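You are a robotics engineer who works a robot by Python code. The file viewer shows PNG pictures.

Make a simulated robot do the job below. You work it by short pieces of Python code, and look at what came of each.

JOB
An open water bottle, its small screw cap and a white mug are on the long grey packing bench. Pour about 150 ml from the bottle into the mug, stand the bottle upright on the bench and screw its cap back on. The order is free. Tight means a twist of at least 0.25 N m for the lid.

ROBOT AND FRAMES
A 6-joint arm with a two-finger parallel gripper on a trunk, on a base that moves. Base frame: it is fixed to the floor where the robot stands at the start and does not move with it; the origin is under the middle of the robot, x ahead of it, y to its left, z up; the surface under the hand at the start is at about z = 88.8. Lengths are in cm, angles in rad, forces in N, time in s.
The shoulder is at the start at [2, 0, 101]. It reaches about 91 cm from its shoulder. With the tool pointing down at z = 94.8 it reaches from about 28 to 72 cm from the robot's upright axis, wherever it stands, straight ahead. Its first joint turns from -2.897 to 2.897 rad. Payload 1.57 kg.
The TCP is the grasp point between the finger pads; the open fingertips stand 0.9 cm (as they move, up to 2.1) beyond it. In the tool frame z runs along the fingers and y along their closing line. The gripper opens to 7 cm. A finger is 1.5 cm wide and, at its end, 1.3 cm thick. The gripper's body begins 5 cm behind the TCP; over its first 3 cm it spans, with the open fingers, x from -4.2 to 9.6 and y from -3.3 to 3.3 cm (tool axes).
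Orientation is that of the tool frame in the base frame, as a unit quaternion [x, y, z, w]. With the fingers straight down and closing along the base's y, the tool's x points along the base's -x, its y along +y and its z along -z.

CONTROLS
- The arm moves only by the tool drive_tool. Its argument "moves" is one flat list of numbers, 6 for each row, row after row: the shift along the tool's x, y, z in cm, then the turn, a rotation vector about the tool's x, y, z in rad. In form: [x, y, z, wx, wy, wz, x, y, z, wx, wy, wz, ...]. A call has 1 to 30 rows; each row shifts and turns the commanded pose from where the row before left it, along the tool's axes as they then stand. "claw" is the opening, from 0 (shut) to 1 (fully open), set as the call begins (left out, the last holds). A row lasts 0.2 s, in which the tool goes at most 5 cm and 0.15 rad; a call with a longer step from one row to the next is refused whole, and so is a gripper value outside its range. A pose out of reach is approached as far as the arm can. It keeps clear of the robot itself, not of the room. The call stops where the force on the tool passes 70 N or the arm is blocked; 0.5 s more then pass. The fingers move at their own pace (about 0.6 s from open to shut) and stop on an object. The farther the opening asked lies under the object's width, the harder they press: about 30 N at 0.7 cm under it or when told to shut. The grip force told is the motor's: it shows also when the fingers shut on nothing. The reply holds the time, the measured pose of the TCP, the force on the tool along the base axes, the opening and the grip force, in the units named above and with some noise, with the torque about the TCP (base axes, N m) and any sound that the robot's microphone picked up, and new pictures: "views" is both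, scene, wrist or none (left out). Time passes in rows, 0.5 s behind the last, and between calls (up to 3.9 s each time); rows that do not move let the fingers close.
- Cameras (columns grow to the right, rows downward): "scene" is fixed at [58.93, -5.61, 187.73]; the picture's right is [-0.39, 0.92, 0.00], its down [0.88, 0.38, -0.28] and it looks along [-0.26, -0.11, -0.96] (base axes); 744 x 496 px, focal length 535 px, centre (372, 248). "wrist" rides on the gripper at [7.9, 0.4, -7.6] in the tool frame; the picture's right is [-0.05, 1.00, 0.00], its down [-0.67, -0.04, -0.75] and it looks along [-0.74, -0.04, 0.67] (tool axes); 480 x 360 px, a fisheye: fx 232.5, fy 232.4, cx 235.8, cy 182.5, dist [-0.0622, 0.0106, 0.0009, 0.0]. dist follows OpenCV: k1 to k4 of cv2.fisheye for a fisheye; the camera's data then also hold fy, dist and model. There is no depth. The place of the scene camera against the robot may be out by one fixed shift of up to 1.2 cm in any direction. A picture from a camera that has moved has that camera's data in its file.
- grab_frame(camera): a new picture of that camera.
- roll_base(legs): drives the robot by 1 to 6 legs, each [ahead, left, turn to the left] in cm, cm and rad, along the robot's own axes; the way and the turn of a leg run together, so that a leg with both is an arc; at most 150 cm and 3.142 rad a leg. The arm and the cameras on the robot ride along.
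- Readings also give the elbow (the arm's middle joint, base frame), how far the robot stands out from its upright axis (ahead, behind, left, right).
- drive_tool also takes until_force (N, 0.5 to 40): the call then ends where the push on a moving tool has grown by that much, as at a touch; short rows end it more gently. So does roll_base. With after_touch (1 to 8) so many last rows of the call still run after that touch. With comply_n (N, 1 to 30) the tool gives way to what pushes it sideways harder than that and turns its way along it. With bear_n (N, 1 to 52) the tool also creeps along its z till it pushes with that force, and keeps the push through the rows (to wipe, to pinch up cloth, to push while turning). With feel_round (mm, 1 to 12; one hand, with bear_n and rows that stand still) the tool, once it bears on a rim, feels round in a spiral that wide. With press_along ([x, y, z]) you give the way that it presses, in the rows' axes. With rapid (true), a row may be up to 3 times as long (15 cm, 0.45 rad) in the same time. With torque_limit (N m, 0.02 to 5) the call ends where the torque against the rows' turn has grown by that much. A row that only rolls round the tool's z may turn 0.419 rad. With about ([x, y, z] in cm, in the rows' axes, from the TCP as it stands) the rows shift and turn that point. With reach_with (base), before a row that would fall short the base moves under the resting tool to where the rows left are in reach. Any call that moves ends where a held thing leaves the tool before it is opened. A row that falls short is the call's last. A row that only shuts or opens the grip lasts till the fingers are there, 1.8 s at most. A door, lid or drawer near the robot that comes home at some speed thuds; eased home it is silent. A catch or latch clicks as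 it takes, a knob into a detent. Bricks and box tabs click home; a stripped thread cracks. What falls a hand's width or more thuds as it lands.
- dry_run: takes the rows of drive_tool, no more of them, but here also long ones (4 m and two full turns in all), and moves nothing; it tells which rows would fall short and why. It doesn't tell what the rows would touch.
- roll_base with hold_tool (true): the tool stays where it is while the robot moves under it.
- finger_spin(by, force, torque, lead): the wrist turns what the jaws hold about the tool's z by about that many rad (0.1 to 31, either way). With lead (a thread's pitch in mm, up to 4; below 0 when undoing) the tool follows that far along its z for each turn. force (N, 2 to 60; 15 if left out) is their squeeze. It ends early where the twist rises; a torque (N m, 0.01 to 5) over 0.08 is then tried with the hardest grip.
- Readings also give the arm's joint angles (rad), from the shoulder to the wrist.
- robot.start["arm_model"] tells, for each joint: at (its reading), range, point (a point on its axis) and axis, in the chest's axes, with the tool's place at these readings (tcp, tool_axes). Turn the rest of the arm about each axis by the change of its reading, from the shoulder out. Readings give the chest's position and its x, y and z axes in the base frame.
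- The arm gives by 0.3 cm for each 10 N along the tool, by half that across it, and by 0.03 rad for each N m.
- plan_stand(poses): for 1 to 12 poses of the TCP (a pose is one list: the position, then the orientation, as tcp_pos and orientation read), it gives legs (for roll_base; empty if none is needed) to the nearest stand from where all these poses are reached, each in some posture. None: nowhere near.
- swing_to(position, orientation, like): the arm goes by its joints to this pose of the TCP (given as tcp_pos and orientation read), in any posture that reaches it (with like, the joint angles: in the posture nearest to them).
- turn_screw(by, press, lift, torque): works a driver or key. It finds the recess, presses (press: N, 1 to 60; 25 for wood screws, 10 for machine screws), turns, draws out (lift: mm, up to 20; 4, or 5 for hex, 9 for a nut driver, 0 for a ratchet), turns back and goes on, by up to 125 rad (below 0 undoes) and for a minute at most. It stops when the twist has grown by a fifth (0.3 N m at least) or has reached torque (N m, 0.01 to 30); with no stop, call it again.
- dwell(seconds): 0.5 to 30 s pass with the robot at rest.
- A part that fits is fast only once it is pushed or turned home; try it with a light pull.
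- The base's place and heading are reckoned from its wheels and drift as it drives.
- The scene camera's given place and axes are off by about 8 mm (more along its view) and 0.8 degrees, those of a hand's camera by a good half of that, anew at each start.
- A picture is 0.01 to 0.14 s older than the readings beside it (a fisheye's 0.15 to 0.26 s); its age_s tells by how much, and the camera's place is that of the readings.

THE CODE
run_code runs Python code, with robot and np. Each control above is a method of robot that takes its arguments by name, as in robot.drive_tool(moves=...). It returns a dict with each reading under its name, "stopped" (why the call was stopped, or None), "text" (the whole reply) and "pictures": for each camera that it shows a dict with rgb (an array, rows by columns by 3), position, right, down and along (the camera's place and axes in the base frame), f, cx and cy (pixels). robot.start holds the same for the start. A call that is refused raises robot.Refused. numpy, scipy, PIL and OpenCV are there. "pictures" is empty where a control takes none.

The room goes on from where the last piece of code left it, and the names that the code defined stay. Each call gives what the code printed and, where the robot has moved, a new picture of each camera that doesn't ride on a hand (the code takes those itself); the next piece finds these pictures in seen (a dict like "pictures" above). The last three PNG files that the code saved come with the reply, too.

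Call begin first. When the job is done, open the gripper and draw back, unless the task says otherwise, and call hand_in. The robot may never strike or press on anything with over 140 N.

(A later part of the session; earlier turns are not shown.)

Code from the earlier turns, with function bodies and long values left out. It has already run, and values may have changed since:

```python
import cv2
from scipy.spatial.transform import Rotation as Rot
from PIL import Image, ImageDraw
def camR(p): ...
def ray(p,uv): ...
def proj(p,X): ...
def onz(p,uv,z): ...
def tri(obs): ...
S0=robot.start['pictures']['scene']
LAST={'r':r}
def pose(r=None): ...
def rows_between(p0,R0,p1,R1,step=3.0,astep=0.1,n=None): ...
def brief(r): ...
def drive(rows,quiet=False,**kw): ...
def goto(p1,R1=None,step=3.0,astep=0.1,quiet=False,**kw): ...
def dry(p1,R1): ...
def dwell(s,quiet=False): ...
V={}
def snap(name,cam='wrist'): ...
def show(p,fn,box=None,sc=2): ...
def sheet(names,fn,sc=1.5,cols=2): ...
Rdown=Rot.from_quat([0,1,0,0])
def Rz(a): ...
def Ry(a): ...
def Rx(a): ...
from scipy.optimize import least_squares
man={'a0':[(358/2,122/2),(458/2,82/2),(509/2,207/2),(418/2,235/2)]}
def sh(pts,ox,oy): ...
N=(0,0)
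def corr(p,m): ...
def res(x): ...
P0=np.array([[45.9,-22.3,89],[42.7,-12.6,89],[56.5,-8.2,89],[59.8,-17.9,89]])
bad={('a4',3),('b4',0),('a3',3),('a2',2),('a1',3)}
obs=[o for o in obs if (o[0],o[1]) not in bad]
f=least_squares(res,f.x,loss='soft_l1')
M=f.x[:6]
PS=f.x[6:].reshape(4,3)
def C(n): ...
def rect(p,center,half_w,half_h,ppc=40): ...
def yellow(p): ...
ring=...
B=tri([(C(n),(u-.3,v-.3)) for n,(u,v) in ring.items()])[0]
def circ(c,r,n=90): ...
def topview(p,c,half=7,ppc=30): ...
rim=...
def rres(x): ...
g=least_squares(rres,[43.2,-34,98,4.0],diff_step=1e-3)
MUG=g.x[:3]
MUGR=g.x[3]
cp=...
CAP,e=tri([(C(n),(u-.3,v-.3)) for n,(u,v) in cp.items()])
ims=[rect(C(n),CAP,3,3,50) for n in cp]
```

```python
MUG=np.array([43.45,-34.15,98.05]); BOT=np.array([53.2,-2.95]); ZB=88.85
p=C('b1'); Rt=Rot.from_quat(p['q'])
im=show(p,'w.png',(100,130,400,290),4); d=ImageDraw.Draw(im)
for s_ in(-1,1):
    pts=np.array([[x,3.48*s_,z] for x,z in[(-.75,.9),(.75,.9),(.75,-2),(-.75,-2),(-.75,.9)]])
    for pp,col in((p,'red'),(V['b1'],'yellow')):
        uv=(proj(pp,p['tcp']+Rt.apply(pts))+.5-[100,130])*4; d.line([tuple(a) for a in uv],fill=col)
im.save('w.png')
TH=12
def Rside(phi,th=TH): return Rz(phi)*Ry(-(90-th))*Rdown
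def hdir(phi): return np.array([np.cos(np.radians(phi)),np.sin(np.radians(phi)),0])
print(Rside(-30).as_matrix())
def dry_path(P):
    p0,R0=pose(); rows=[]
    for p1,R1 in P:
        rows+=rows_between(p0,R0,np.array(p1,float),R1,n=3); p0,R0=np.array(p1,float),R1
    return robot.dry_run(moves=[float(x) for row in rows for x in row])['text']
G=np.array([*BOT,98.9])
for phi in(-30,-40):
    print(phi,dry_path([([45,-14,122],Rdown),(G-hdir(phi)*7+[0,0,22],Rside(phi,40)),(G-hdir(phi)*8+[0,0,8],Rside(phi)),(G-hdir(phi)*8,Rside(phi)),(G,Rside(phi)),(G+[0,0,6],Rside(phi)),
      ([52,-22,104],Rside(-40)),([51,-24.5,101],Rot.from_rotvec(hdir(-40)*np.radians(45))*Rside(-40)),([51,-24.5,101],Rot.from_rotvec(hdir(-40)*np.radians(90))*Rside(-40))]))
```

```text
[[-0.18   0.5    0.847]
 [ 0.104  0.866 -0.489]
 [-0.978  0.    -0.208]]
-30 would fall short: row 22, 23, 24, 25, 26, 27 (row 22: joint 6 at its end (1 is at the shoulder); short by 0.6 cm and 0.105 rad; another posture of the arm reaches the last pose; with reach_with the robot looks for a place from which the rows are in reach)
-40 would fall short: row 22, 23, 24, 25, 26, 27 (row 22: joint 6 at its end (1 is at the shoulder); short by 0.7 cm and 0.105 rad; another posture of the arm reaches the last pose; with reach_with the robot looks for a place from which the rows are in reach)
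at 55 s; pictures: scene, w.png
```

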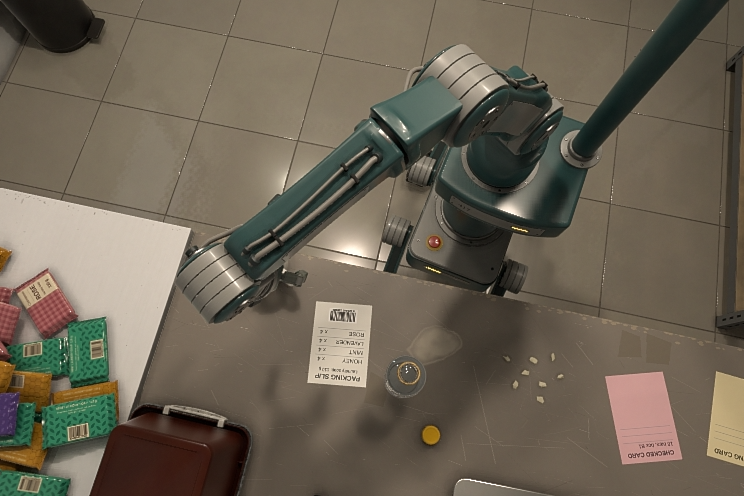

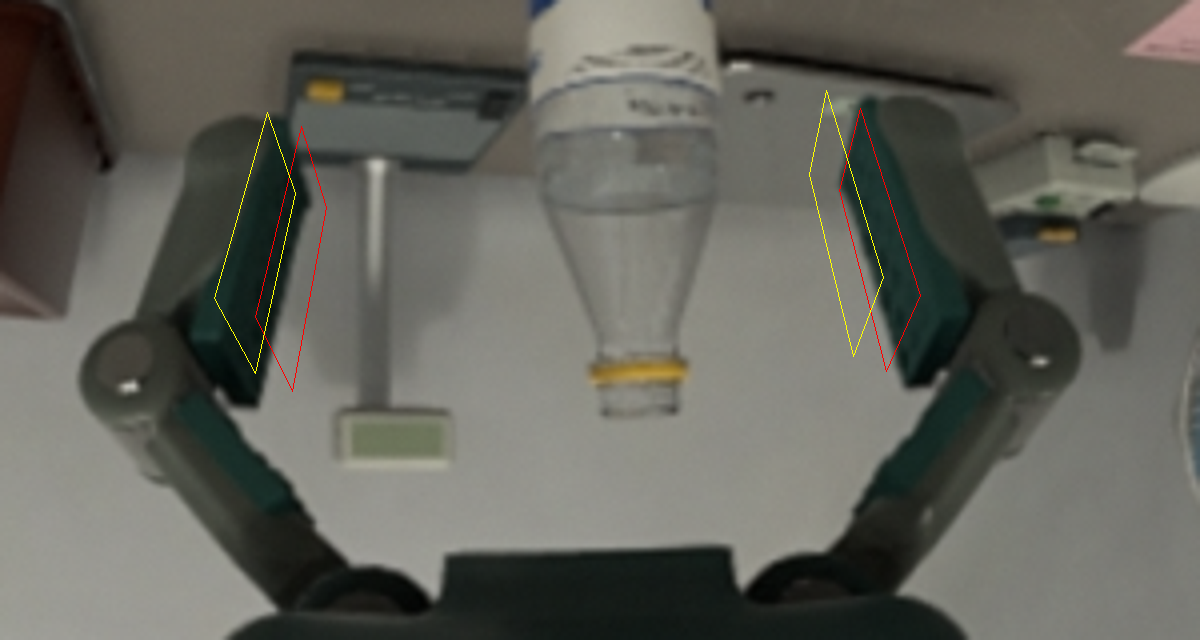

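```python
AM=robot.start['arm_model']; CH=np.array(robot.start['chest position']); CA=np.array(robot.start['chest axes']).T
def fk(q,full=False):
    T=np.eye(4); pts=[]
    for i in range(7):
        pt=np.array(AM['point'][i]); pts.append(CH+CA@(T[:3,:3]@pt+T[:3,3]))
        if i==2: continue
        a=np.array(AM['axis'][i]); a=a/np.linalg.norm(a); R_=Rot.from_rotvec(a*(q[i]-AM['at'][i])).as_matrix()
        Ti=np.eye(4);Ti[:3,:3]=R_;Ti[:3,3]=pt-R_@pt; T=T@Ti
    P=CH+CA@(T[:3,:3]@np.array(AM['tcp'])+T[:3,3]); R_=Rot.from_matrix(CA@T[:3,:3]@np.array(AM['tool_axes']).T)
    return (P,R_,np.array(pts)) if full else (P,R_)
def ik(P,R_,q0):
    idx=[0,1,3,4,5,6]
    def e(x):
        q=np.zeros(7);q[idx]=x;p_,r_=fk(q); return np.r_[p_-P,(r_.inv()*R_).as_rotvec()*20]
    s=least_squares(e,np.array(q0)[idx]); q=np.zeros(7);q[idx]=s.x; return q,np.linalg.norm(s.fun)
print(fk(LAST['r']['joint angles'])[0],LAST['r']['tcp_pos'])
def Rpour(phi,t): return Rot.from_rotvec(hdir(phi)*np.radians(t))*Rside(phi)
print('mouth dir',Rot.from_rotvec(hdir(-40)*np.radians(80)).apply([0,0,1]))
for phi,phi2 in((-30,-40),(-30,-55),(25,-10),(25,0)):
  for q0 in ([0,0,0,2.4,0,-0.5,0],):
    print('phi',phi,phi2); q=np.array(q0,float)
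    side=np.cross([0,0,1],hdir(phi2)); T=MUG+side*12.2; 
    P=[(G-hdir(phi)*8+[0,0,8],Rside(phi)),(G-hdir(phi)*8,Rside(phi)),(G,Rside(phi)),(G+[0,0,5],Rside(phi))]
    pa=np.array([T[0],T[1],104]); pb=G+[0,0,5]
    for s_ in(.25,.5,.75,1): P.append((pb+(pa-pb)*s_,Rside(phi+(phi2-phi)*s_)))
    for t in(30,60,90): P.append((np.array([T[0],T[1],101.5]),Rpour(phi2,t)))
    for p_,R_ in P:
        q,e=ik(p_,R_,q); print(p_.round(1),q.round(2),round(e,2),fk(q,True)[2][5].round(0))
```

```text
[ 46.872 -26.169 113.413] [46.97, -26.36, 113.14]
mouth dir [-0.633 -0.754  0.174]
phi -30 -40
[ 46.3   1.  106.9] [-0.35  0.04  0.    2.45  1.11 -1.   -0.59] 0.0 [ 30.  10. 111.]
[46.3  1.  98.9] [-0.35  0.27  0.    2.5   0.98 -1.14 -0.31] 0.0 [ 30.  10. 103.]
[53.2 -3.  98.9] [-0.18  0.37  0.    2.33  0.83 -1.04 -0.33] 0.0 [ 37.   6. 103.]
[ 53.2  -3.  103.9] [-0.18  0.24  0.    2.31  0.9  -0.94 -0.47] 0.0 [ 37.   6. 108.]
[ 52.7  -8.4 103.9] [-0.05  0.23  0.    2.33  0.8  -0.9  -0.42] 0.0 [ 37.   2. 108.]
[ 52.2 -13.9 104. ] [ 0.09  0.23  0.    2.32  0.69 -0.87 -0.37] 0.0 [ 37.  -3. 108.]
[ 51.8 -19.3 104. ] [ 0.23  0.24  0.    2.3   0.58 -0.83 -0.32] 0.0 [ 37.  -8. 108.]
[ 51.3 -24.8 104. ] [ 0.35  0.27  0.    2.25  0.48 -0.79 -0.28] 0.0 [ 37. -13. 108.]
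[ 51.3 -24.8 101.5] [ 0.4   0.33  0.    2.29  0.24 -0.88  0.41] 0.0 [ 36. -14. 105.]
[ 51.3 -24.8 101.5] [ 0.44  0.36  0.    2.3   0.09 -0.99  1.02] 0.0 [ 35. -15. 103.]
[ 51.3 -24.8 101.5] [ 0.46  0.41  0.    2.31  0.04 -1.15  1.56] 0.0 [ 34. -16. 101.]
phi -30 -55
[ 46.3   1.  106.9] [-0.35  0.04  0.    2.45  1.11 -1.   -0.59] 0.0 [ 30.  10. 111.]
[46.3  1.  98.9] [-0.35  0.27  0.    2.5   0.98 -1.14 -0.31] 0.0 [ 30.  10. 103.]
[53.2 -3.  98.9] [-0.18  0.37  0.    2.33  0.83 -1.04 -0.33] 0.0 [ 37.   6. 103.]
[ 53.2  -3.  103.9] [-0.18  0.24  0.    2.31  0.9  -0.94 -0.47] 0.0 [ 37.   6. 108.]
[ 53.3  -9.  103.9] [-0.06  0.25  0.    2.29  0.89 -0.93 -0.47] 0.0 [ 38.   2. 108.]
[ 53.3 -15.1 104. ] [ 0.07  0.28  0.    2.24  0.89 -0.91 -0.48] 0.0 [ 40.  -2. 108.]
[ 53.4 -21.1 104. ] [ 0.18  0.32  0.    2.17  0.9  -0.89 -0.5 ] 0.0 [ 41.  -7. 108.]
[ 53.4 -27.2 104. ] [ 0.28  0.38  0.    2.08  0.92 -0.87 -0.54] 0.0 [ 43. -12. 108.]
[ 53.4 -27.2 101.5] [ 0.32  0.42  0.    2.14  0.69 -0.9   0.17] 0.0 [ 41. -13. 105.]
[ 53.4 -27.2 101.5] [ 0.35  0.44  0.    2.17  0.52 -0.99  0.8 ] 0.0 [ 40. -14. 103.]
[ 53.4 -27.2 101.5] [ 0.36  0.48  0.    2.18  0.43 -1.13  1.38] 0.0 [ 39. -14. 101.]
phi 25 -10
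[ 45.9  -6.3 106.9] [ 0.49  0.05  0.    2.44 -1.16 -1.02  0.6 ] 0.0 [ 29. -14. 111.]
[45.9 -6.3 98.9] [ 0.49  0.28  0.    2.48 -1.03 -1.15  0.33] 0.0 [ 29. -14. 103.]
[53.2 -3.  98.9] [ 0.31  0.37  0.    2.31 -0.87 -1.05  0.35] 0.0 [ 36. -11. 103.]
[ 53.2  -3.  103.9] [ 0.31  0.25  0.    2.3  -0.95 -0.96  0.49] 0.0 [ 36. -11. 108.]
[ 51.3  -7.7 103.9] [ 0.39  0.2   0.    2.36 -0.86 -0.94  0.44] 0.0 [ 33. -13. 108.]
[ 49.4 -12.5 104. ] [ 0.48  0.17  0.    2.4  -0.78 -0.92  0.4 ] 0.0 [ 31. -15. 108.]
[ 47.5 -17.3 104. ] [ 0.57  0.16  0.    2.42 -0.7  -0.9   0.36] 0.0 [ 29. -17. 108.]
[ 45.6 -22.1 104. ] [ 0.65  0.15  0.    2.43 -0.62 -0.88  0.32] 0.0 [ 27. -19. 108.]
[ 45.6 -22.1 101.5] [ 0.7   0.26  0.    2.42 -0.75 -1.03  0.85] 0.0 [ 27. -21. 105.]
[ 45.6 -22.1 101.5] [ 0.74  0.31  0.    2.4  -0.83 -1.16  1.37] 0.0 [ 27. -22. 103.]
[ 45.6 -22.1 101.5] [ 0.75  0.37  0.    2.39 -0.82 -1.31  1.84] 0.0 [ 26. -23. 101.]
phi 25 0
[ 45.9  -6.3 106.9] [ 0.49  0.05  0.    2.44 -1.16 -1.02  0.6 ] 0.0 [ 29. -14. 111.]
[45.9 -6.3 98.9] [ 0.49  0.28  0.    2.48 -1.03 -1.15  0.33] 0.0 [ 29. -14. 103.]
[53.2 -3.  98.9] [ 0.31  0.37  0.    2.31 -0.87 -1.05  0.35] 0.0 [ 36. -11. 103.]
[ 53.2  -3.  103.9] [ 0.31  0.25  0.    2.3  -0.95 -0.96  0.49] 0.0 [ 36. -11. 108.]
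[ 50.8  -7.7 103.9] [ 0.42  0.21  0.    2.36 -0.94 -0.97  0.47] 0.0 [ 33. -14. 108.]
[ 48.3 -12.4 104. ] [ 0.53  0.18  0.    2.4  -0.94 -0.98  0.46] 0.0 [ 30. -16. 108.]
[ 45.9 -17.2 104. ] [ 0.65  0.16  0.    2.42 -0.94 -0.99  0.46] 0.0 [ 27. -19. 108.]
[ 43.4 -22.  104. ] [ 0.77  0.16  0.    2.43 -0.95 -0.99  0.46] 0.0 [ 25. -22. 108.]
[ 43.4 -22.  101.5] [ 0.81  0.27  0.    2.4  -1.05 -1.12  0.95] 0.0 [ 25. -24. 105.]
[ 43.4 -22.  101.5] [ 0.84  0.33  0.    2.37 -1.11 -1.25  1.45] 0.0 [ 25. -25. 103.]
[ 43.4 -22.  101.5] [ 0.85  0.39  0.    2.36 -1.1  -1.38  1.92] 0.0 [ 25. -26. 101.]
at 55 s; pictures: none, as the robot has not moved
```

```python
goto([45,-20,124],Rdown,quiet=True)
r=goto([46,-6,133],Ry(-30)*Rdown); print(r['joint angles'])
PHI=-30
Pt=np.array([47,1,133.]); q,e=ik(Pt,Rside(PHI),[0,0,0,2.2,1.0,-0.8,-0.6]); print(q,e)
r=robot.swing_to(position=list(Pt),orientation=list(Rside(PHI).as_quat()),like=list(q)); LAST['r']=r; brief(r); print(r['joint angles'])
print(dry_path([(G-hdir(PHI)*8+[0,0,14],Rside(PHI)),(G-hdir(PHI)*8,Rside(PHI)),(G,Rside(PHI)),(G+[0,0,6],Rside(PHI)),
      ([51.3,-24.8,104],Rside(-40)),([51.3,-24.8,101],Rpour(-40,45)),([51.3,-24.8,101],Rpour(-40,92))]))
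```

```text
t 58.5 p [45.84, -6.43, 132.78] q [0.0, 0.966, -0.001, 0.259] F [-0.2, 0.0, -0.2] mF None M [0.01, -0.03, 0.03] g 6.96 0.0 stop None
   >> joints allow a turn about the tool's z of: [3.142, -2.793]
[0.185, -0.077, 0.0, 1.408, 0.094, 1.295, -0.185]
[-0.345 -0.255  0.     1.935  1.754 -0.862 -1.607] 1.4375401075289986e-12
t 62.5 p [46.96, 1.09, 132.92] q [0.199, 0.75, -0.163, 0.61] F [0.4, -0.6, 0.3] mF None M [-0.03, -0.01, 0.04] g 6.96 0.1 stop None
[-0.342, -0.257, 0.0, 1.934, 1.749, -0.857, -1.607]
every row is in reach
at 63 s; pictures: scene
```

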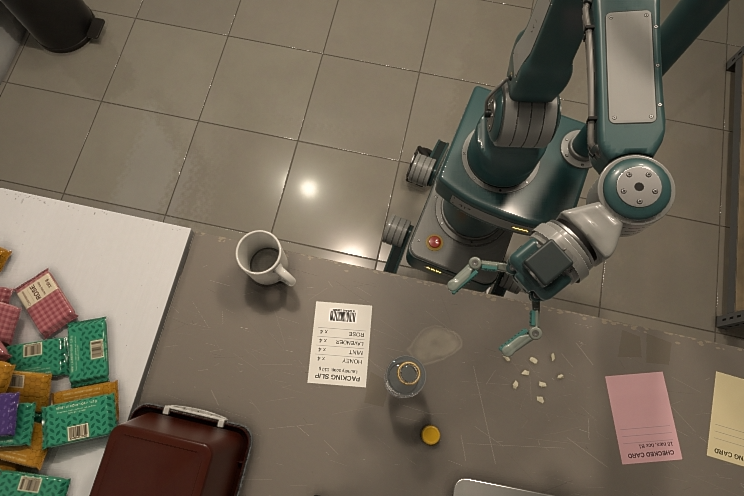

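```python
G=np.array([*BOT,99.2])
goto(G-hdir(PHI)*8+[0,0,6],Rside(PHI))
r=dwell(10); TARE=np.array(r['mean force']); snap('c0')
goto(G-hdir(PHI)*8,Rside(PHI),step=1,until_force=6)
dwell(1); snap('c1')
p=C('c1'); im=show(p,'w.png',None,2.5); d=ImageDraw.Draw(im)
for z,rr in((94.7,3.17),(99.6,3.17),(102.6,3.05),(108.7,1.57),(110,1.27)):
    uv=(proj(p,circ([*BOT,z],rr))+.5)*2.5; d.line([tuple(a) for a in uv]+[tuple(uv[0])],fill='red')
im.save('w.png')
```

```text
t 65.1 p [46.18, 1.23, 105.32] q [0.204, 0.749, -0.164, 0.608] F [-0.1, 0.5, -0.1] mF None M [-0.01, 0.01, 0.04] g 6.96 0.1 stop None
   >> joints allow a turn about the tool's z of: [3.491, -2.443]
t 75.1 p [46.19, 1.22, 105.35] q [0.204, 0.749, -0.164, 0.608] F [-0.7, -0.2, -0.3] mF [0.05, -0.01, 0.01] M [0.01, -0.01, 0.0] g 6.96 0.0 stop None
t 77.9 p [46.24, 0.91, 98.99] q [0.198, 0.753, -0.164, 0.605] F [-0.2, 0.5, 0.0] mF None M [-0.03, 0.0, -0.02] g 6.96 0.0 stop None
   >> joints allow a turn about the tool's z of: [3.316, -2.618]
t 78.9 p [46.24, 0.91, 99.02] q [0.198, 0.753, -0.163, 0.605] F [-1.4, 0.2, -0.6] mF [0.24, 0.37, 0.07] M [0.01, 0.0, 0.02] g 6.96 0.0 stop None
at 79 s; pictures: scene, w.png
```

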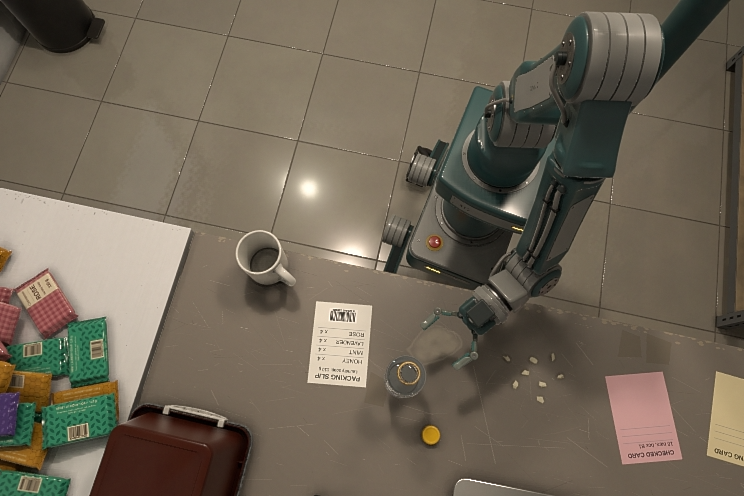

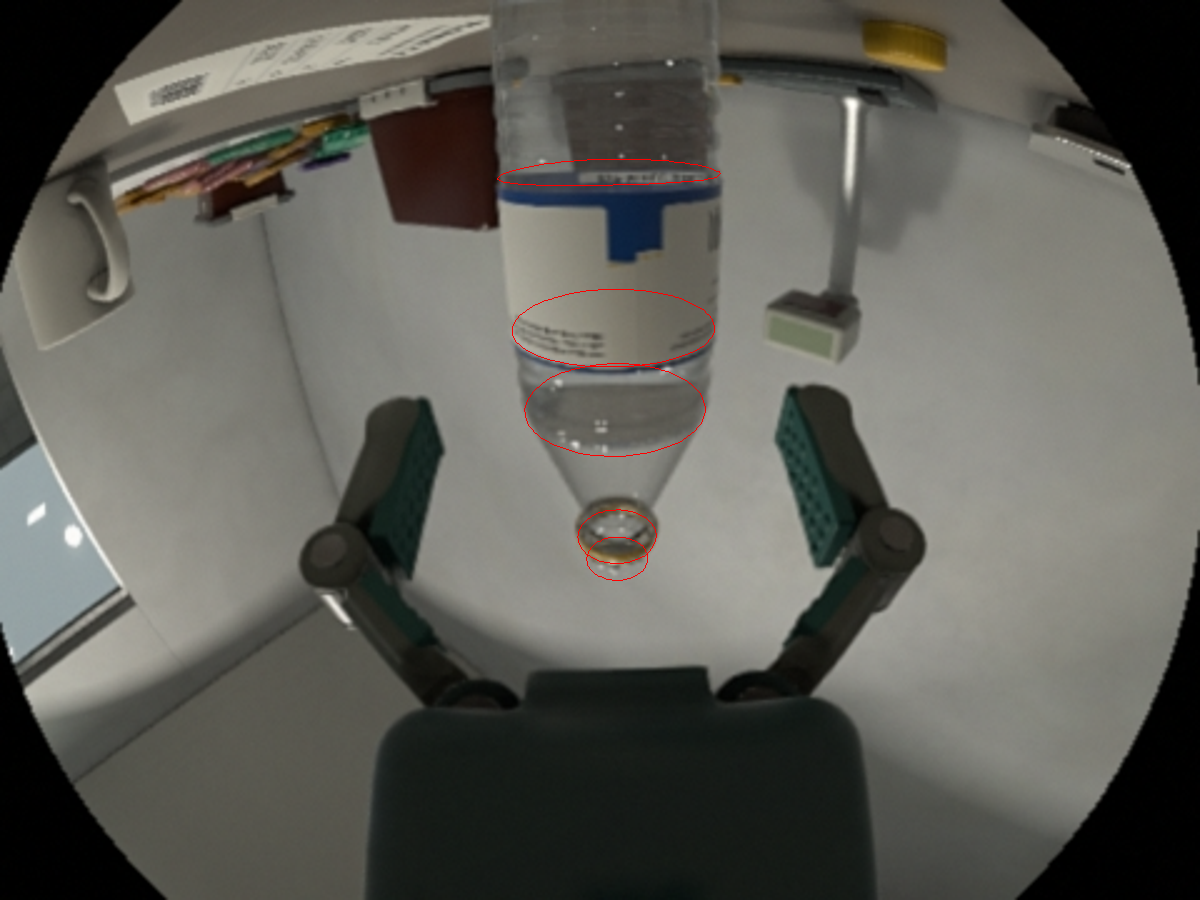

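```python
def err(p1,R1):
    p0,R0=pose(); return (np.array(p1)-p0).round(2),np.degrees((R1*R0.inv()).as_rotvec()).round(2)
goto(G-hdir(PHI)*3.2,Rside(PHI),step=0.8,until_force=3)
dwell(0.6); print(err(G-hdir(PHI)*3.2,Rside(PHI))); snap('c2')
def overlay(n,fn,circs,box=None,sc=2.5):
    p=C(n); im=show(p,fn,box,sc); d=ImageDraw.Draw(im); o=np.array(box[:2]) if box else 0
    for c,rr in circs:
        uv=(proj(p,circ(c,rr))+.5-o)*sc; d.line([tuple(a) for a in uv]+[tuple(uv[0])],fill='red')
    im.save(fn)
overlay('c2','w.png',[([*BOT,z],rr) for z,rr in((94.7,3.17),(99.6,3.17),(108.7,1.57))])
```

```text
t 82.0 p [50.39, -1.42, 99.33] q [0.2, 0.751, -0.162, 0.608] F [-0.7, -0.3, 0.4] mF None M [-0.03, 0.0, 0.01] g 6.96 0.0 stop None
   >> joints allow a turn about the tool's z of: [3.316, -2.618]
t 82.6 p [50.4, -1.41, 99.31] q [0.2, 0.751, -0.162, 0.608] F [-0.1, 0.6, -1.4] mF [0.05, 0.46, 0.12] M [-0.01, -0.01, 0.01] g 6.96 0.2 stop None
(array([ 0.03,  0.06, -0.11]), array([ 0.  , -0.01, -0.17]))
at 83 s; pictures: scene, w.png
```

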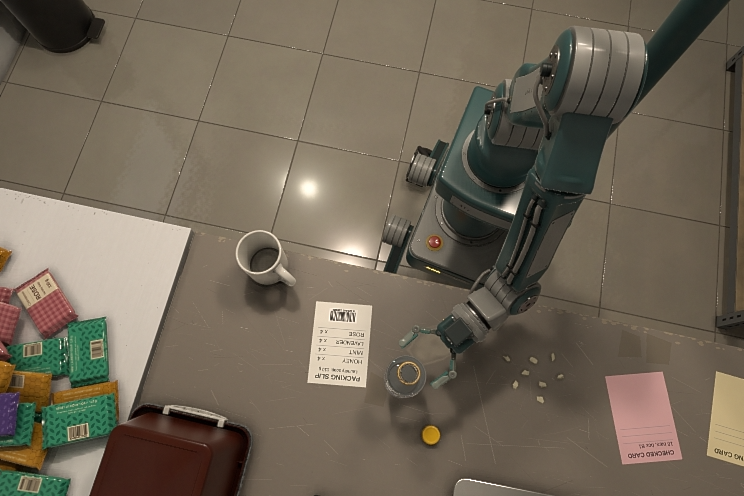

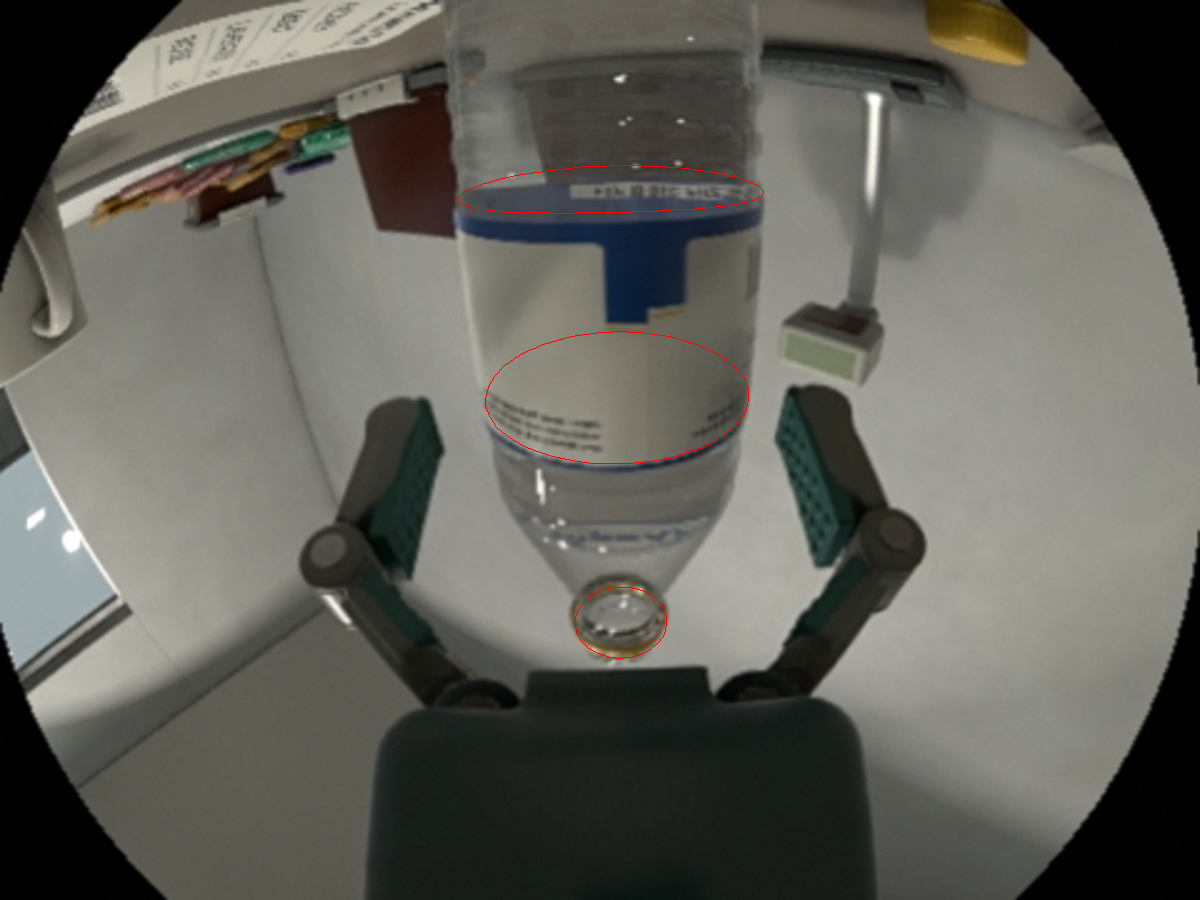

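```python
Gt=G+hdir(PHI)*0.3
goto(Gt,Rside(PHI),step=0.4,until_force=2.5)
dwell(1); print(err(Gt,Rside(PHI))); snap('c3')
overlay('c3','w.png',[([*BOT,z],rr) for z,rr in((94.7,3.17),(99.6,3.17))])
```

```text
t 84.9 p [53.44, -2.94, 99.14] q [0.202, 0.75, -0.165, 0.607] F [-0.8, 0.5, 0.1] mF None M [0.02, 0.02, 0.01] g 6.96 0.1 stop None
   >> joints allow a turn about the tool's z of: [3.316, -2.618]
t 85.9 p [53.43, -2.93, 99.14] q [0.203, 0.75, -0.166, 0.607] F [0.5, 0.3, -0.7] mF [-0.16, -0.11, -0.01] M [0.02, 0.04, 0.02] g 6.96 0.1 stop None
(array([ 0.03, -0.17,  0.06]), array([ 0.13, -0.07,  0.41]))
at 86 s; pictures: scene, w.png
```

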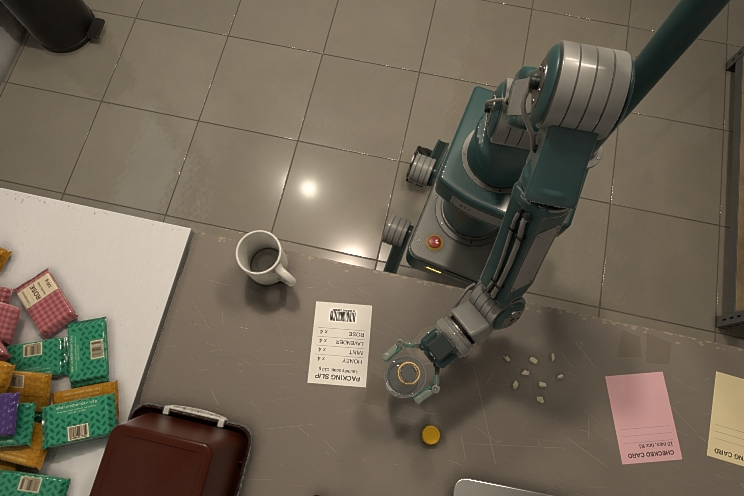

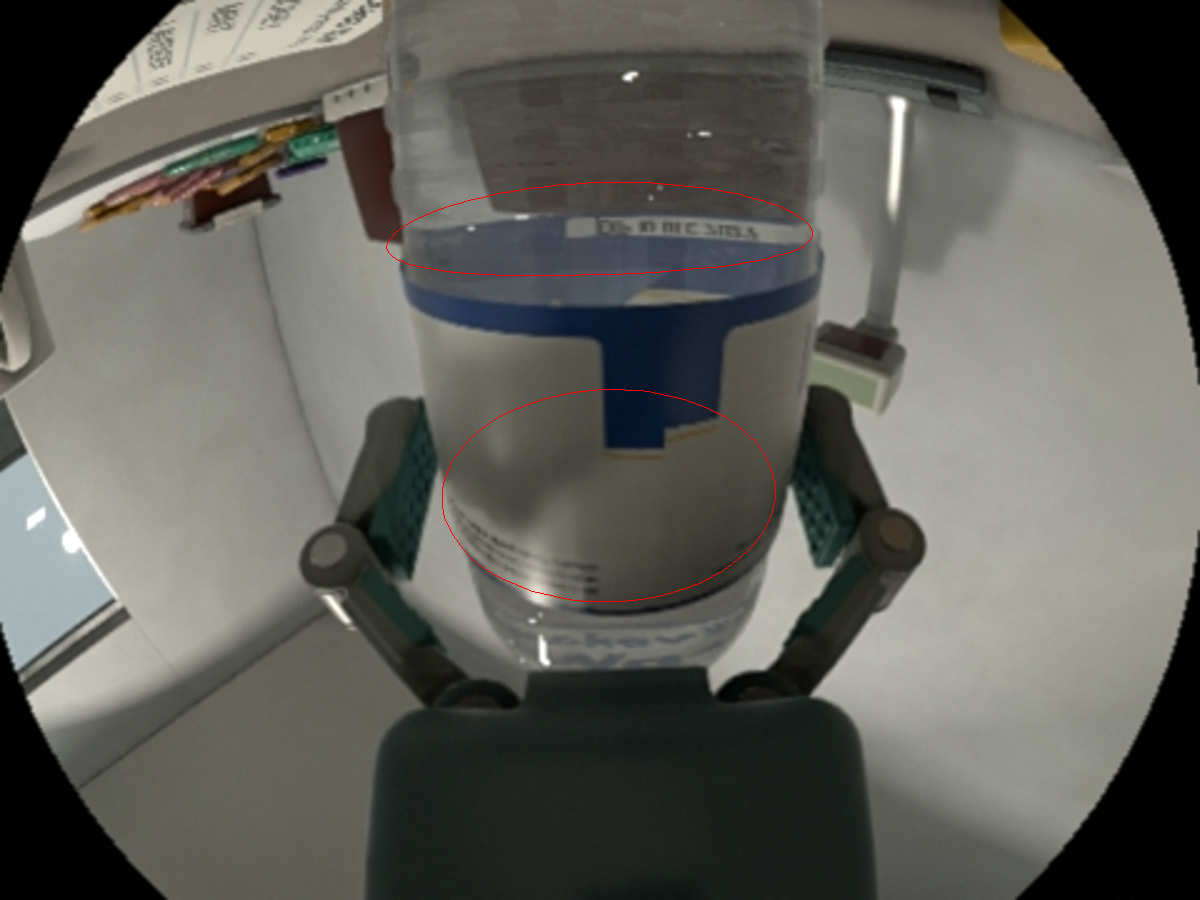

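```python
Z=[0]*6
r=drive([Z]*3,claw=6.2/7)
r=drive([Z]*4,claw=5.8/7)
r=dwell(1.5); snap('c4'); show(V['c4'],'w.png',None,2.5)
```

```text
t 86.8 p [53.56, -3.02, 99.31] q [0.203, 0.749, -0.165, 0.609] F [0.1, 0.7, -1.3] mF [0.23, 0.59, -0.04] M [0.01, 0.03, 0.0] g 6.2 1.1 stop None
   >> joints allow a turn about the tool's z of: [3.316, -2.618]
t 88.4 p [53.53, -3.06, 99.29] q [0.203, 0.749, -0.165, 0.608] F [0.9, 1.4, 2.2] mF [0.84, 1.18, 1.77] M [0.01, -0.05, 0.01] g 6.09 13.1 stop None
   >> joints allow a turn about the tool's z of: [3.316, -2.618]
t 89.9 p [53.53, -3.06, 99.29] q [0.203, 0.749, -0.165, 0.608] F [1.2, 1.8, 2.3] mF [1.03, 1.18, 2.44] M [0.03, 0.0, 0.03] g 6.09 13.2 stop None
at 90 s; pictures: scene, w.png
```

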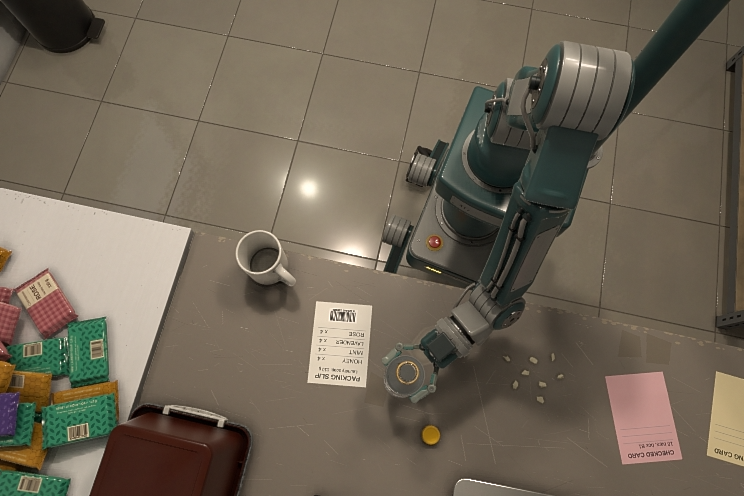

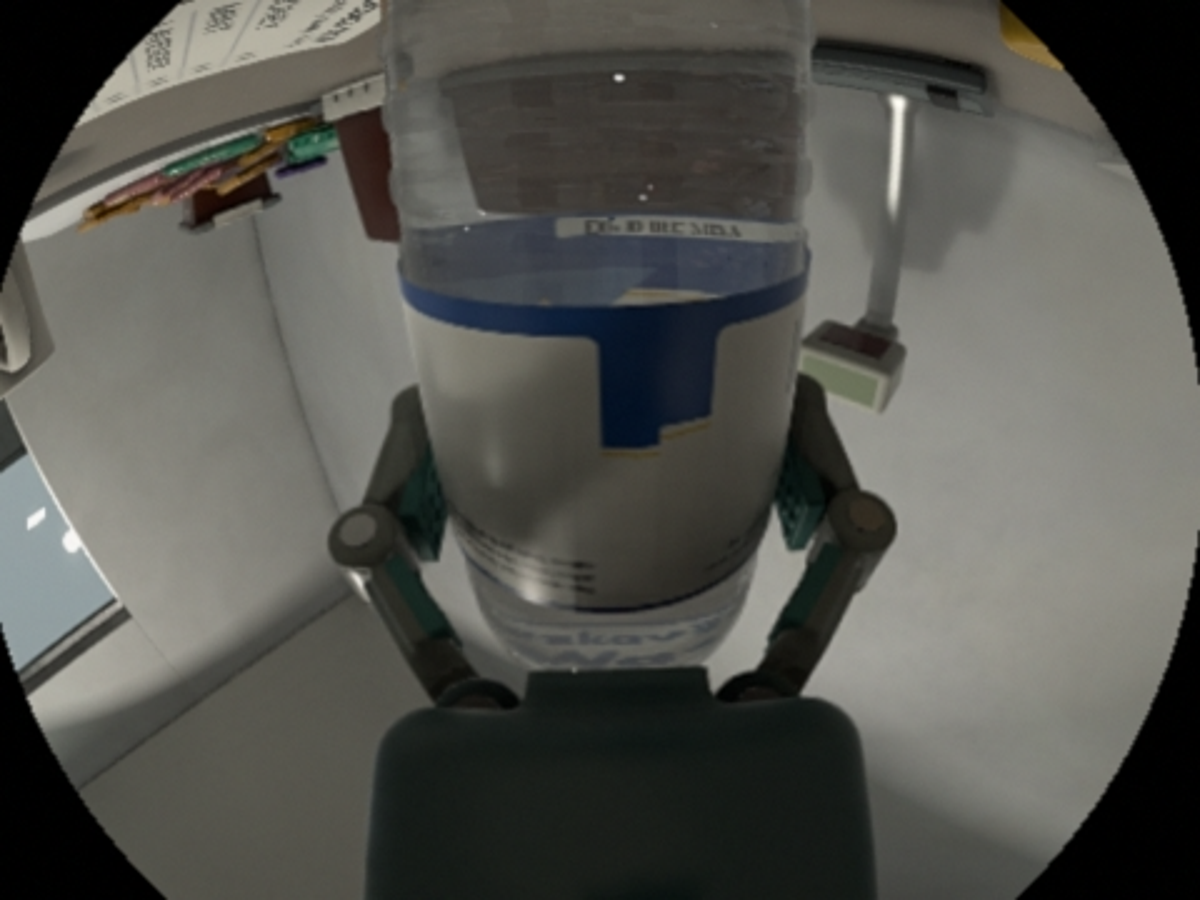

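```python
r=drive([Z]*4,claw=5.45/7)
pG,RG=pose()
BOTG=np.array([BOT[0]-0.03,BOT[1]-0.07])
MOUTH_T=RG.inv().apply(np.array([*BOTG,110.0])-pG); AX_T=RG.inv().apply([0,0,1.]); print(MOUTH_T,AX_T)
goto(pG+[0,0,1.5],RG,step=0.3); goto(pG+[0,0,6],RG,step=0.8)
dwell(2,True)
ws=[dwell(10,True)['mean force'] for i in range(3)]; print(ws); brief(LAST['r'])
snap('c5'); show(V['c5'],'w.png',None,2.5)
```

```text
t 91.1 p [53.52, -3.07, 99.29] q [0.203, 0.75, -0.164, 0.608] F [0.5, -0.3, 0.5] mF [0.48, 0.54, 0.27] M [-0.07, 0.01, -0.03] g 5.99 19.1 stop None
   >> joints allow a turn about the tool's z of: [3.316, -2.618]
[-10.41   -0.124  -2.538] [-0.978  0.001 -0.207]
t 92.4 p [53.66, -2.96, 100.79] q [0.205, 0.75, -0.163, 0.607] F [-0.1, 0.6, -3.3] mF None M [0.01, -0.01, 0.01] g 5.99 19.3 stop None
   >> joints allow a turn about the tool's z of: [3.316, -2.618]
t 94.2 p [53.31, -3.19, 105.26] q [0.203, 0.749, -0.167, 0.608] F [0.0, 0.1, -3.9] mF None M [0.03, 0.04, 0.02] g 5.99 19.0 stop None
   >> joints allow a turn about the tool's z of: [3.491, -2.443]
[[0.03, -0.04, -4.18], [0.05, 0.0, -4.12], [0.01, 0.08, -4.03]]
t 126.2 p [53.33, -3.18, 105.23] q [0.203, 0.749, -0.166, 0.608] F [-0.4, 0.2, -4.2] mF [0.01, 0.08, -4.03] M [0.0, 0.0, -0.02] g 5.99 19.4 stop None
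at 126 s; pictures: scene, w.png
```

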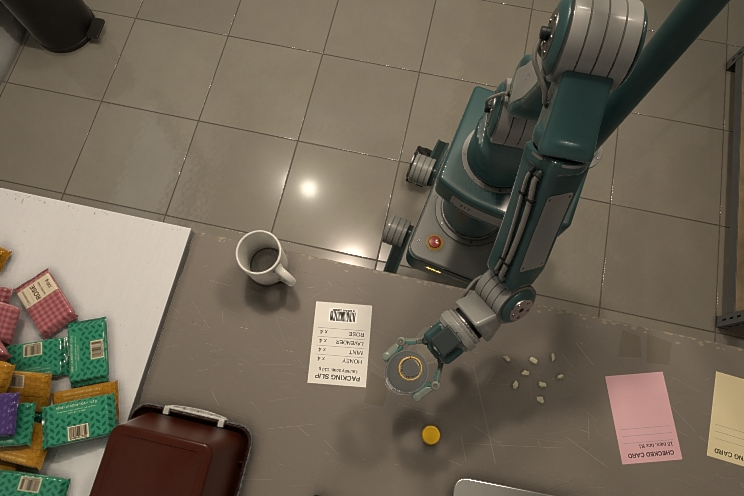

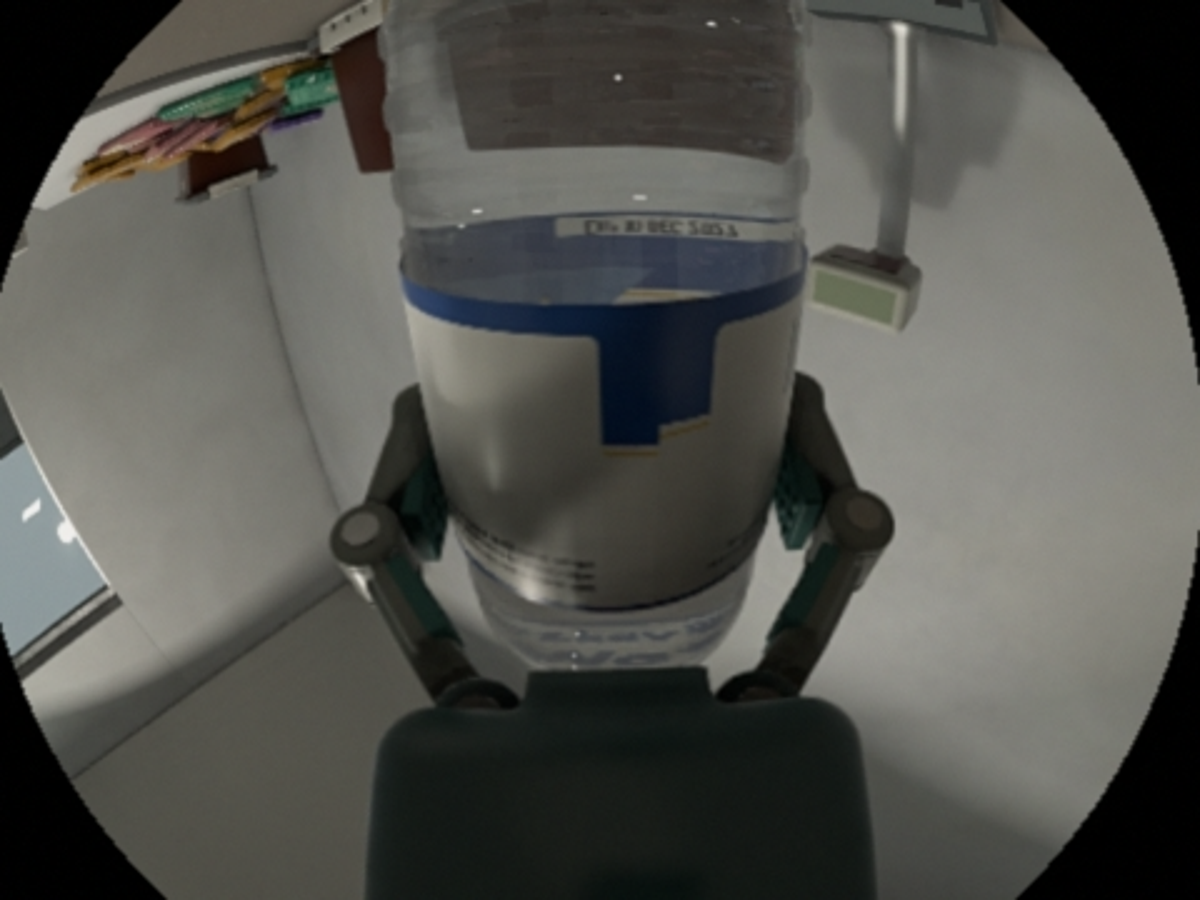

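```python
w2=[dwell(30,True)['mean force'][2] for i in range(3)]; print(w2)
W_0=-(np.mean([w[2] for w in ws])+sum(w2))/4; print('W0',W_0)
# scene calibration
sp=lambda a:np.array([200+a[0]/4-.5,200+a[1]/4-.5])
pts3=[*PS,MUG,[*BOT,108.7],[60.2,5.16,90.15]]; pts2=[sp(a) for a in[(465,405),(689,422),(664,750),(430,731),(236,208),(836,693),(924,940)]]
def scorr(m,p=S0):
    q=dict(p); q['position']=np.array(S0['position'])+m[:3]; dR=Rot.from_rotvec(m[3:])
    for k in('right','down','along'): q[k]=dR.apply(np.array(S0[k]))
    return q
g=least_squares(lambda m:np.r_[(proj(scorr(m),pts3)-pts2).ravel()/0.4,m[:3]/1.0,m[3:]/0.014],np.zeros(6)); MS=g.x; print(MS,(g.fun[:-6]*.4).round(1))
# volume model
def rin(h): return np.interp(h,[0.2,1.0,12.6,13.6,19.0,21.15],[2.6,3.08,3.08,2.98,1.15,1.12])
hs=np.arange(0.225,21.15,0.05)
def vol_at(t):
    t=np.radians(t); r_=rin(hs); u0=1.12-(21.15-hs)/np.tan(t)  # liquid where u>u0 (u = downhill side)
    c=np.clip(u0/r_,-1,1); return float(np.sum(r_**2*(np.arccos(c)-c*np.sqrt(1-c*c)))*0.05)
print('V level',np.sum(np.pi*rin(hs[hs<13.75])**2)*.05); print([(t,round(vol_at(t))) for t in range(60,92,2)])
PH2=-40; SIDE=np.cross([0,0,1],hdir(PH2))
RUP=Rz(PH2-PHI)*RG
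def pour_pose(t,lipz,back=1.3):
    R_=Rot.from_rotvec(hdir(PH2)*np.radians(t))*RUP; ax=R_.apply(AX_T); dn=Rot.from_rotvec(hdir(PH2)*np.radians(t)).apply(-SIDE)
    lip=np.array([*(MUG+SIDE*back)[:2],lipz]); mouth=lip-dn*1.2
    return mouth-R_.apply(MOUTH_T),R_,mouth,ax
def clear(t,lipz,back=1.3):
    P,R_,mouth,ax=pour_pose(t,lipz,back); e1=hdir(PH2); e2=np.cross(ax,e1); a=np.linspace(0,2*np.pi,36)
    pts=np.vstack([mouth-ax*(21.15-h)+(rin(h)+(.45 if 19.4<h<20.3 else .15))*(np.outer(np.cos(a),e1)+np.outer(np.sin(a),e2)) for h in np.arange(0,21.2,.4)])
    gp=np.array([[x,y,z] for x in(-4.2,0,5,9.6) for y in(-3.3,3.3) for z in(-5,-8,-10)]+[[x,y,z] for x in(-1,1) for y,z in((-6,-2.5),(6,-2.5),(4.6,1.3),(-4.6,1.3))])
    pts=np.vstack([pts,P+R_.apply(gp)])
    d=pts-MUG; rr=np.hypot(d[:,0],d[:,1]); dm=np.hypot(np.maximum(rr-4.15,0),np.maximum(d[:,2],0))
    hd=hdir(75); u=d@hd; v=d@np.cross([0,0,1],hd); dh=np.sqrt(np.maximum(np.maximum(u-8.5,-u),0)**2+np.maximum(abs(v)-1,0)**2+np.maximum(d[:,2]+.6,0)**2)
    return round(dm.min(),1),round(dh.min(),1),round(pts[:,2].min()-ZB,1)
PATH=[(0,116,12),(15,115,9.5),(30,112,6.5),(45,108,3.5),(55,105,1.8),(62,103,1.3),(68,102,1.3),(72,101.5,1.3),(78,101,1.3),(86,100.7,1.3)]
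for t,z,b in PATH: print(t,z,b,clear(t,z,b),pour_pose(t,z,b)[0])
```

```text
[-4.11, -4.1, -4.13]
W0 4.1125
[ 0.074 -0.796 -0.058  0.004 -0.006 -0.012] [ 0.5 -0.1  0.3  0.2 -0.1 -0.4 -0.1 -0.6 -0.6  0.6  0.2 -0.2 -0.2  0.6]
V level 398.9860820380914
[(60, 470), (62, 468), (64, 464), (66, 458), (68, 452), (70, 443), (72, 432), (74, 418), (76, 399), (78, 373), (80, 339), (82, 298), (84, 254), (86, 210), (88, 165), (90, 123)]
0 116 12 (np.float64(5.8), np.float64(2.5), np.float64(6.0)) [ 52.271 -24.148 105.29 ]
15 115 9.5 (np.float64(6.4), np.float64(4.3), np.float64(5.3)) [ 52.416 -23.975 105.   ]
30 112 6.5 (np.float64(4.7), np.float64(2.6), np.float64(4.1)) [ 52.063 -24.396 103.391]
45 108 3.5 (np.float64(2.9), np.float64(0.3), np.float64(3.1)) [ 51.424 -25.157 101.369]
55 105 1.8 (np.float64(2.8), np.float64(0.1), np.float64(2.8)) [ 50.989 -25.676  99.948]
62 103 1.3 (np.float64(1.9), np.float64(0.3), np.float64(2.9)) [ 51.017 -25.642  99.148]
68 102 1.3 (np.float64(1.7), np.float64(0.7), np.float64(3.8)) [ 51.241 -25.376  99.223]
72 101.5 1.3 (np.float64(1.7), np.float64(0.5), np.float64(4.5)) [ 51.349 -25.247  99.457]
78 101 1.3 (np.float64(1.7), np.float64(0.5), np.float64(5.3)) [ 51.449 -25.128 100.076]
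86 100.7 1.3 (np.float64(1.9), np.float64(0.9), np.float64(6.4)) [ 51.464 -25.11  101.281]
at 216 s; pictures: scene
```

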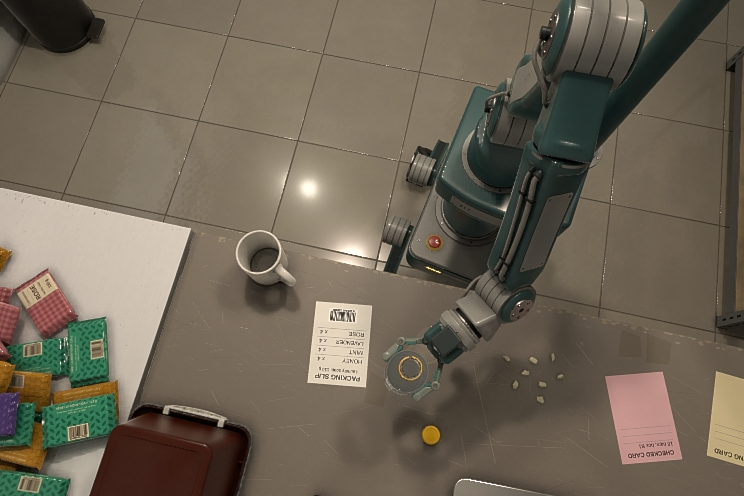

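```python
PH2=-53; SIDE=np.cross([0,0,1],hdir(PH2)); RUP=Rz(PH2-PHI)*RG
PATH=[(0,116.5,12),(15,115.5,9.5),(30,113,6.5),(45,109,3.5),(55,106,1.8),(62,104,1.3),(68,102.7,1.3),(72,102,1.3),(78,101.2,1.3),(86,100.8,1.3)]
for t,z,b in PATH: print(t,z,b,clear(t,z,b),pour_pose(t,z,b)[0])
PA=np.array(PATH,float)
def pp(t): return pour_pose(t,np.interp(t,PA[:,0],PA[:,1]),np.interp(t,PA[:,0],PA[:,2]))
print(dry_path([pp(t)[:2] for t in(0,30,55,72,88)]))
def smooth_rows(p0,R0,p1,R1,n):
    s=np.linspace(0,1,n+1); s=s*s*(3-2*s); dR=(R0.inv()*R1).as_rotvec(); rows=[]
    for a,b in zip(s[:-1],s[1:]):
        Ri=R0*Rot.from_rotvec(dR*a); rows.append(list(Ri.inv().apply((p1-p0)*(b-a)))+list(dR*(b-a)))
    return rows
def path_rows(ts):
    rows=[]
    for a,b in zip(ts[:-1],ts[1:]): rows+=rows_between(*pp(a)[:2],*pp(b)[:2],n=1)
    return rows
def tilt_now():
    p0,R0=pose(); ax=R0.apply(AX_T); return np.degrees(np.arccos(ax[2]))
drive(smooth_rows(*pose(),*pp(0)[:2],28))
print(err(*pp(0)[:2]))
s=np.linspace(0,1,31); s=s*s*(3-2*s)
drive(path_rows(55*s)); dwell(1.5); print(err(*pp(55)[:2]),tilt_now())
def look(n,t=None):
    S=scorr(MS,robot.grab_frame(camera='scene')['pictures']['scene']); box=(215,205,405,375); sc=5
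    im=show(S,'s.png',box,sc); d=ImageDraw.Draw(im); p0,R0=pose(); m=p0+R0.apply(MOUTH_T); ax=R0.apply(AX_T)
    for X,col in((m,'red'),(m-ax*1.3,'red'),(MUG,'blue'),([m[0],m[1],MUG[2]],'green')):
        u,v=(proj(S,X)[0]+.5-box[:2])*sc; d.ellipse([u-3,v-3,u+3,v+3],outline=col)
    snap(n); w=Image.fromarray(V[n]['rgb']).resize((1133,850),Image.BICUBIC); o=Image.new('RGB',(950+1133,850)); o.paste(im,(0,0)); o.paste(w,(950,0)); o.save('s.png')
look('d0')
```

```text
0 116.5 12 (np.float64(5.8), np.float64(3.5), np.float64(6.5)) [ 54.295 -26.389 105.79 ]
15 115.5 9.5 (np.float64(6.8), np.float64(5.5), np.float64(5.8)) [ 54.476 -26.252 105.5  ]
30 113 6.5 (np.float64(5.2), np.float64(4.1), np.float64(5.1)) [ 54.036 -26.583 104.391]
45 109 3.5 (np.float64(3.1), np.float64(2.2), np.float64(4.1)) [ 53.243 -27.181 102.369]
55 106 1.8 (np.float64(2.8), np.float64(1.6), np.float64(3.8)) [ 52.702 -27.589 100.948]
62 104 1.3 (np.float64(2.6), np.float64(1.6), np.float64(3.9)) [ 52.737 -27.562 100.148]
68 102.7 1.3 (np.float64(2.3), np.float64(1.4), np.float64(4.5)) [ 53.015 -27.353  99.923]
72 102 1.3 (np.float64(2.1), np.float64(1.0), np.float64(5.0)) [ 53.149 -27.252  99.957]
78 101.2 1.3 (np.float64(1.9), np.float64(0.7), np.float64(5.5)) [ 53.273 -27.158 100.276]
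86 100.8 1.3 (np.float64(2.0), np.float64(1.0), np.float64(6.5)) [ 53.292 -27.144 101.381]
every row is in reach
t 222.4 p [54.47, -26.31, 105.81] q [0.346, 0.697, -0.281, 0.562] F [0.4, -0.3, -4.0] mF None M [-0.02, 0.0, 0.01] g 5.99 18.9 stop None
   >> joints allow a turn about the tool's z of: [3.491, -2.443]
(array([-0.18, -0.08, -0.02]), array([-0.04, -0.29, -0.32]))
t 228.7 p [52.78, -27.56, 100.88] q [0.566, 0.49, 0.073, 0.659] F [-0.2, 0.1, -4.7] mF None M [-0.03, 0.07, 0.01] g 5.99 18.6 stop None
   >> joints allow a turn about the tool's z of: [2.269, -3.665]
t 230.2 p [52.78, -27.55, 100.88] q [0.566, 0.49, 0.073, 0.659] F [0.4, 0.4, -3.6] mF [0.06, 0.18, -3.99] M [-0.08, 0.09, -0.04] g 5.99 19.1 stop None
(array([-0.08, -0.04,  0.07]), array([ 0.22, -0.1 , -0.53])) 54.784310704061056
at 230 s; pictures: scene
```

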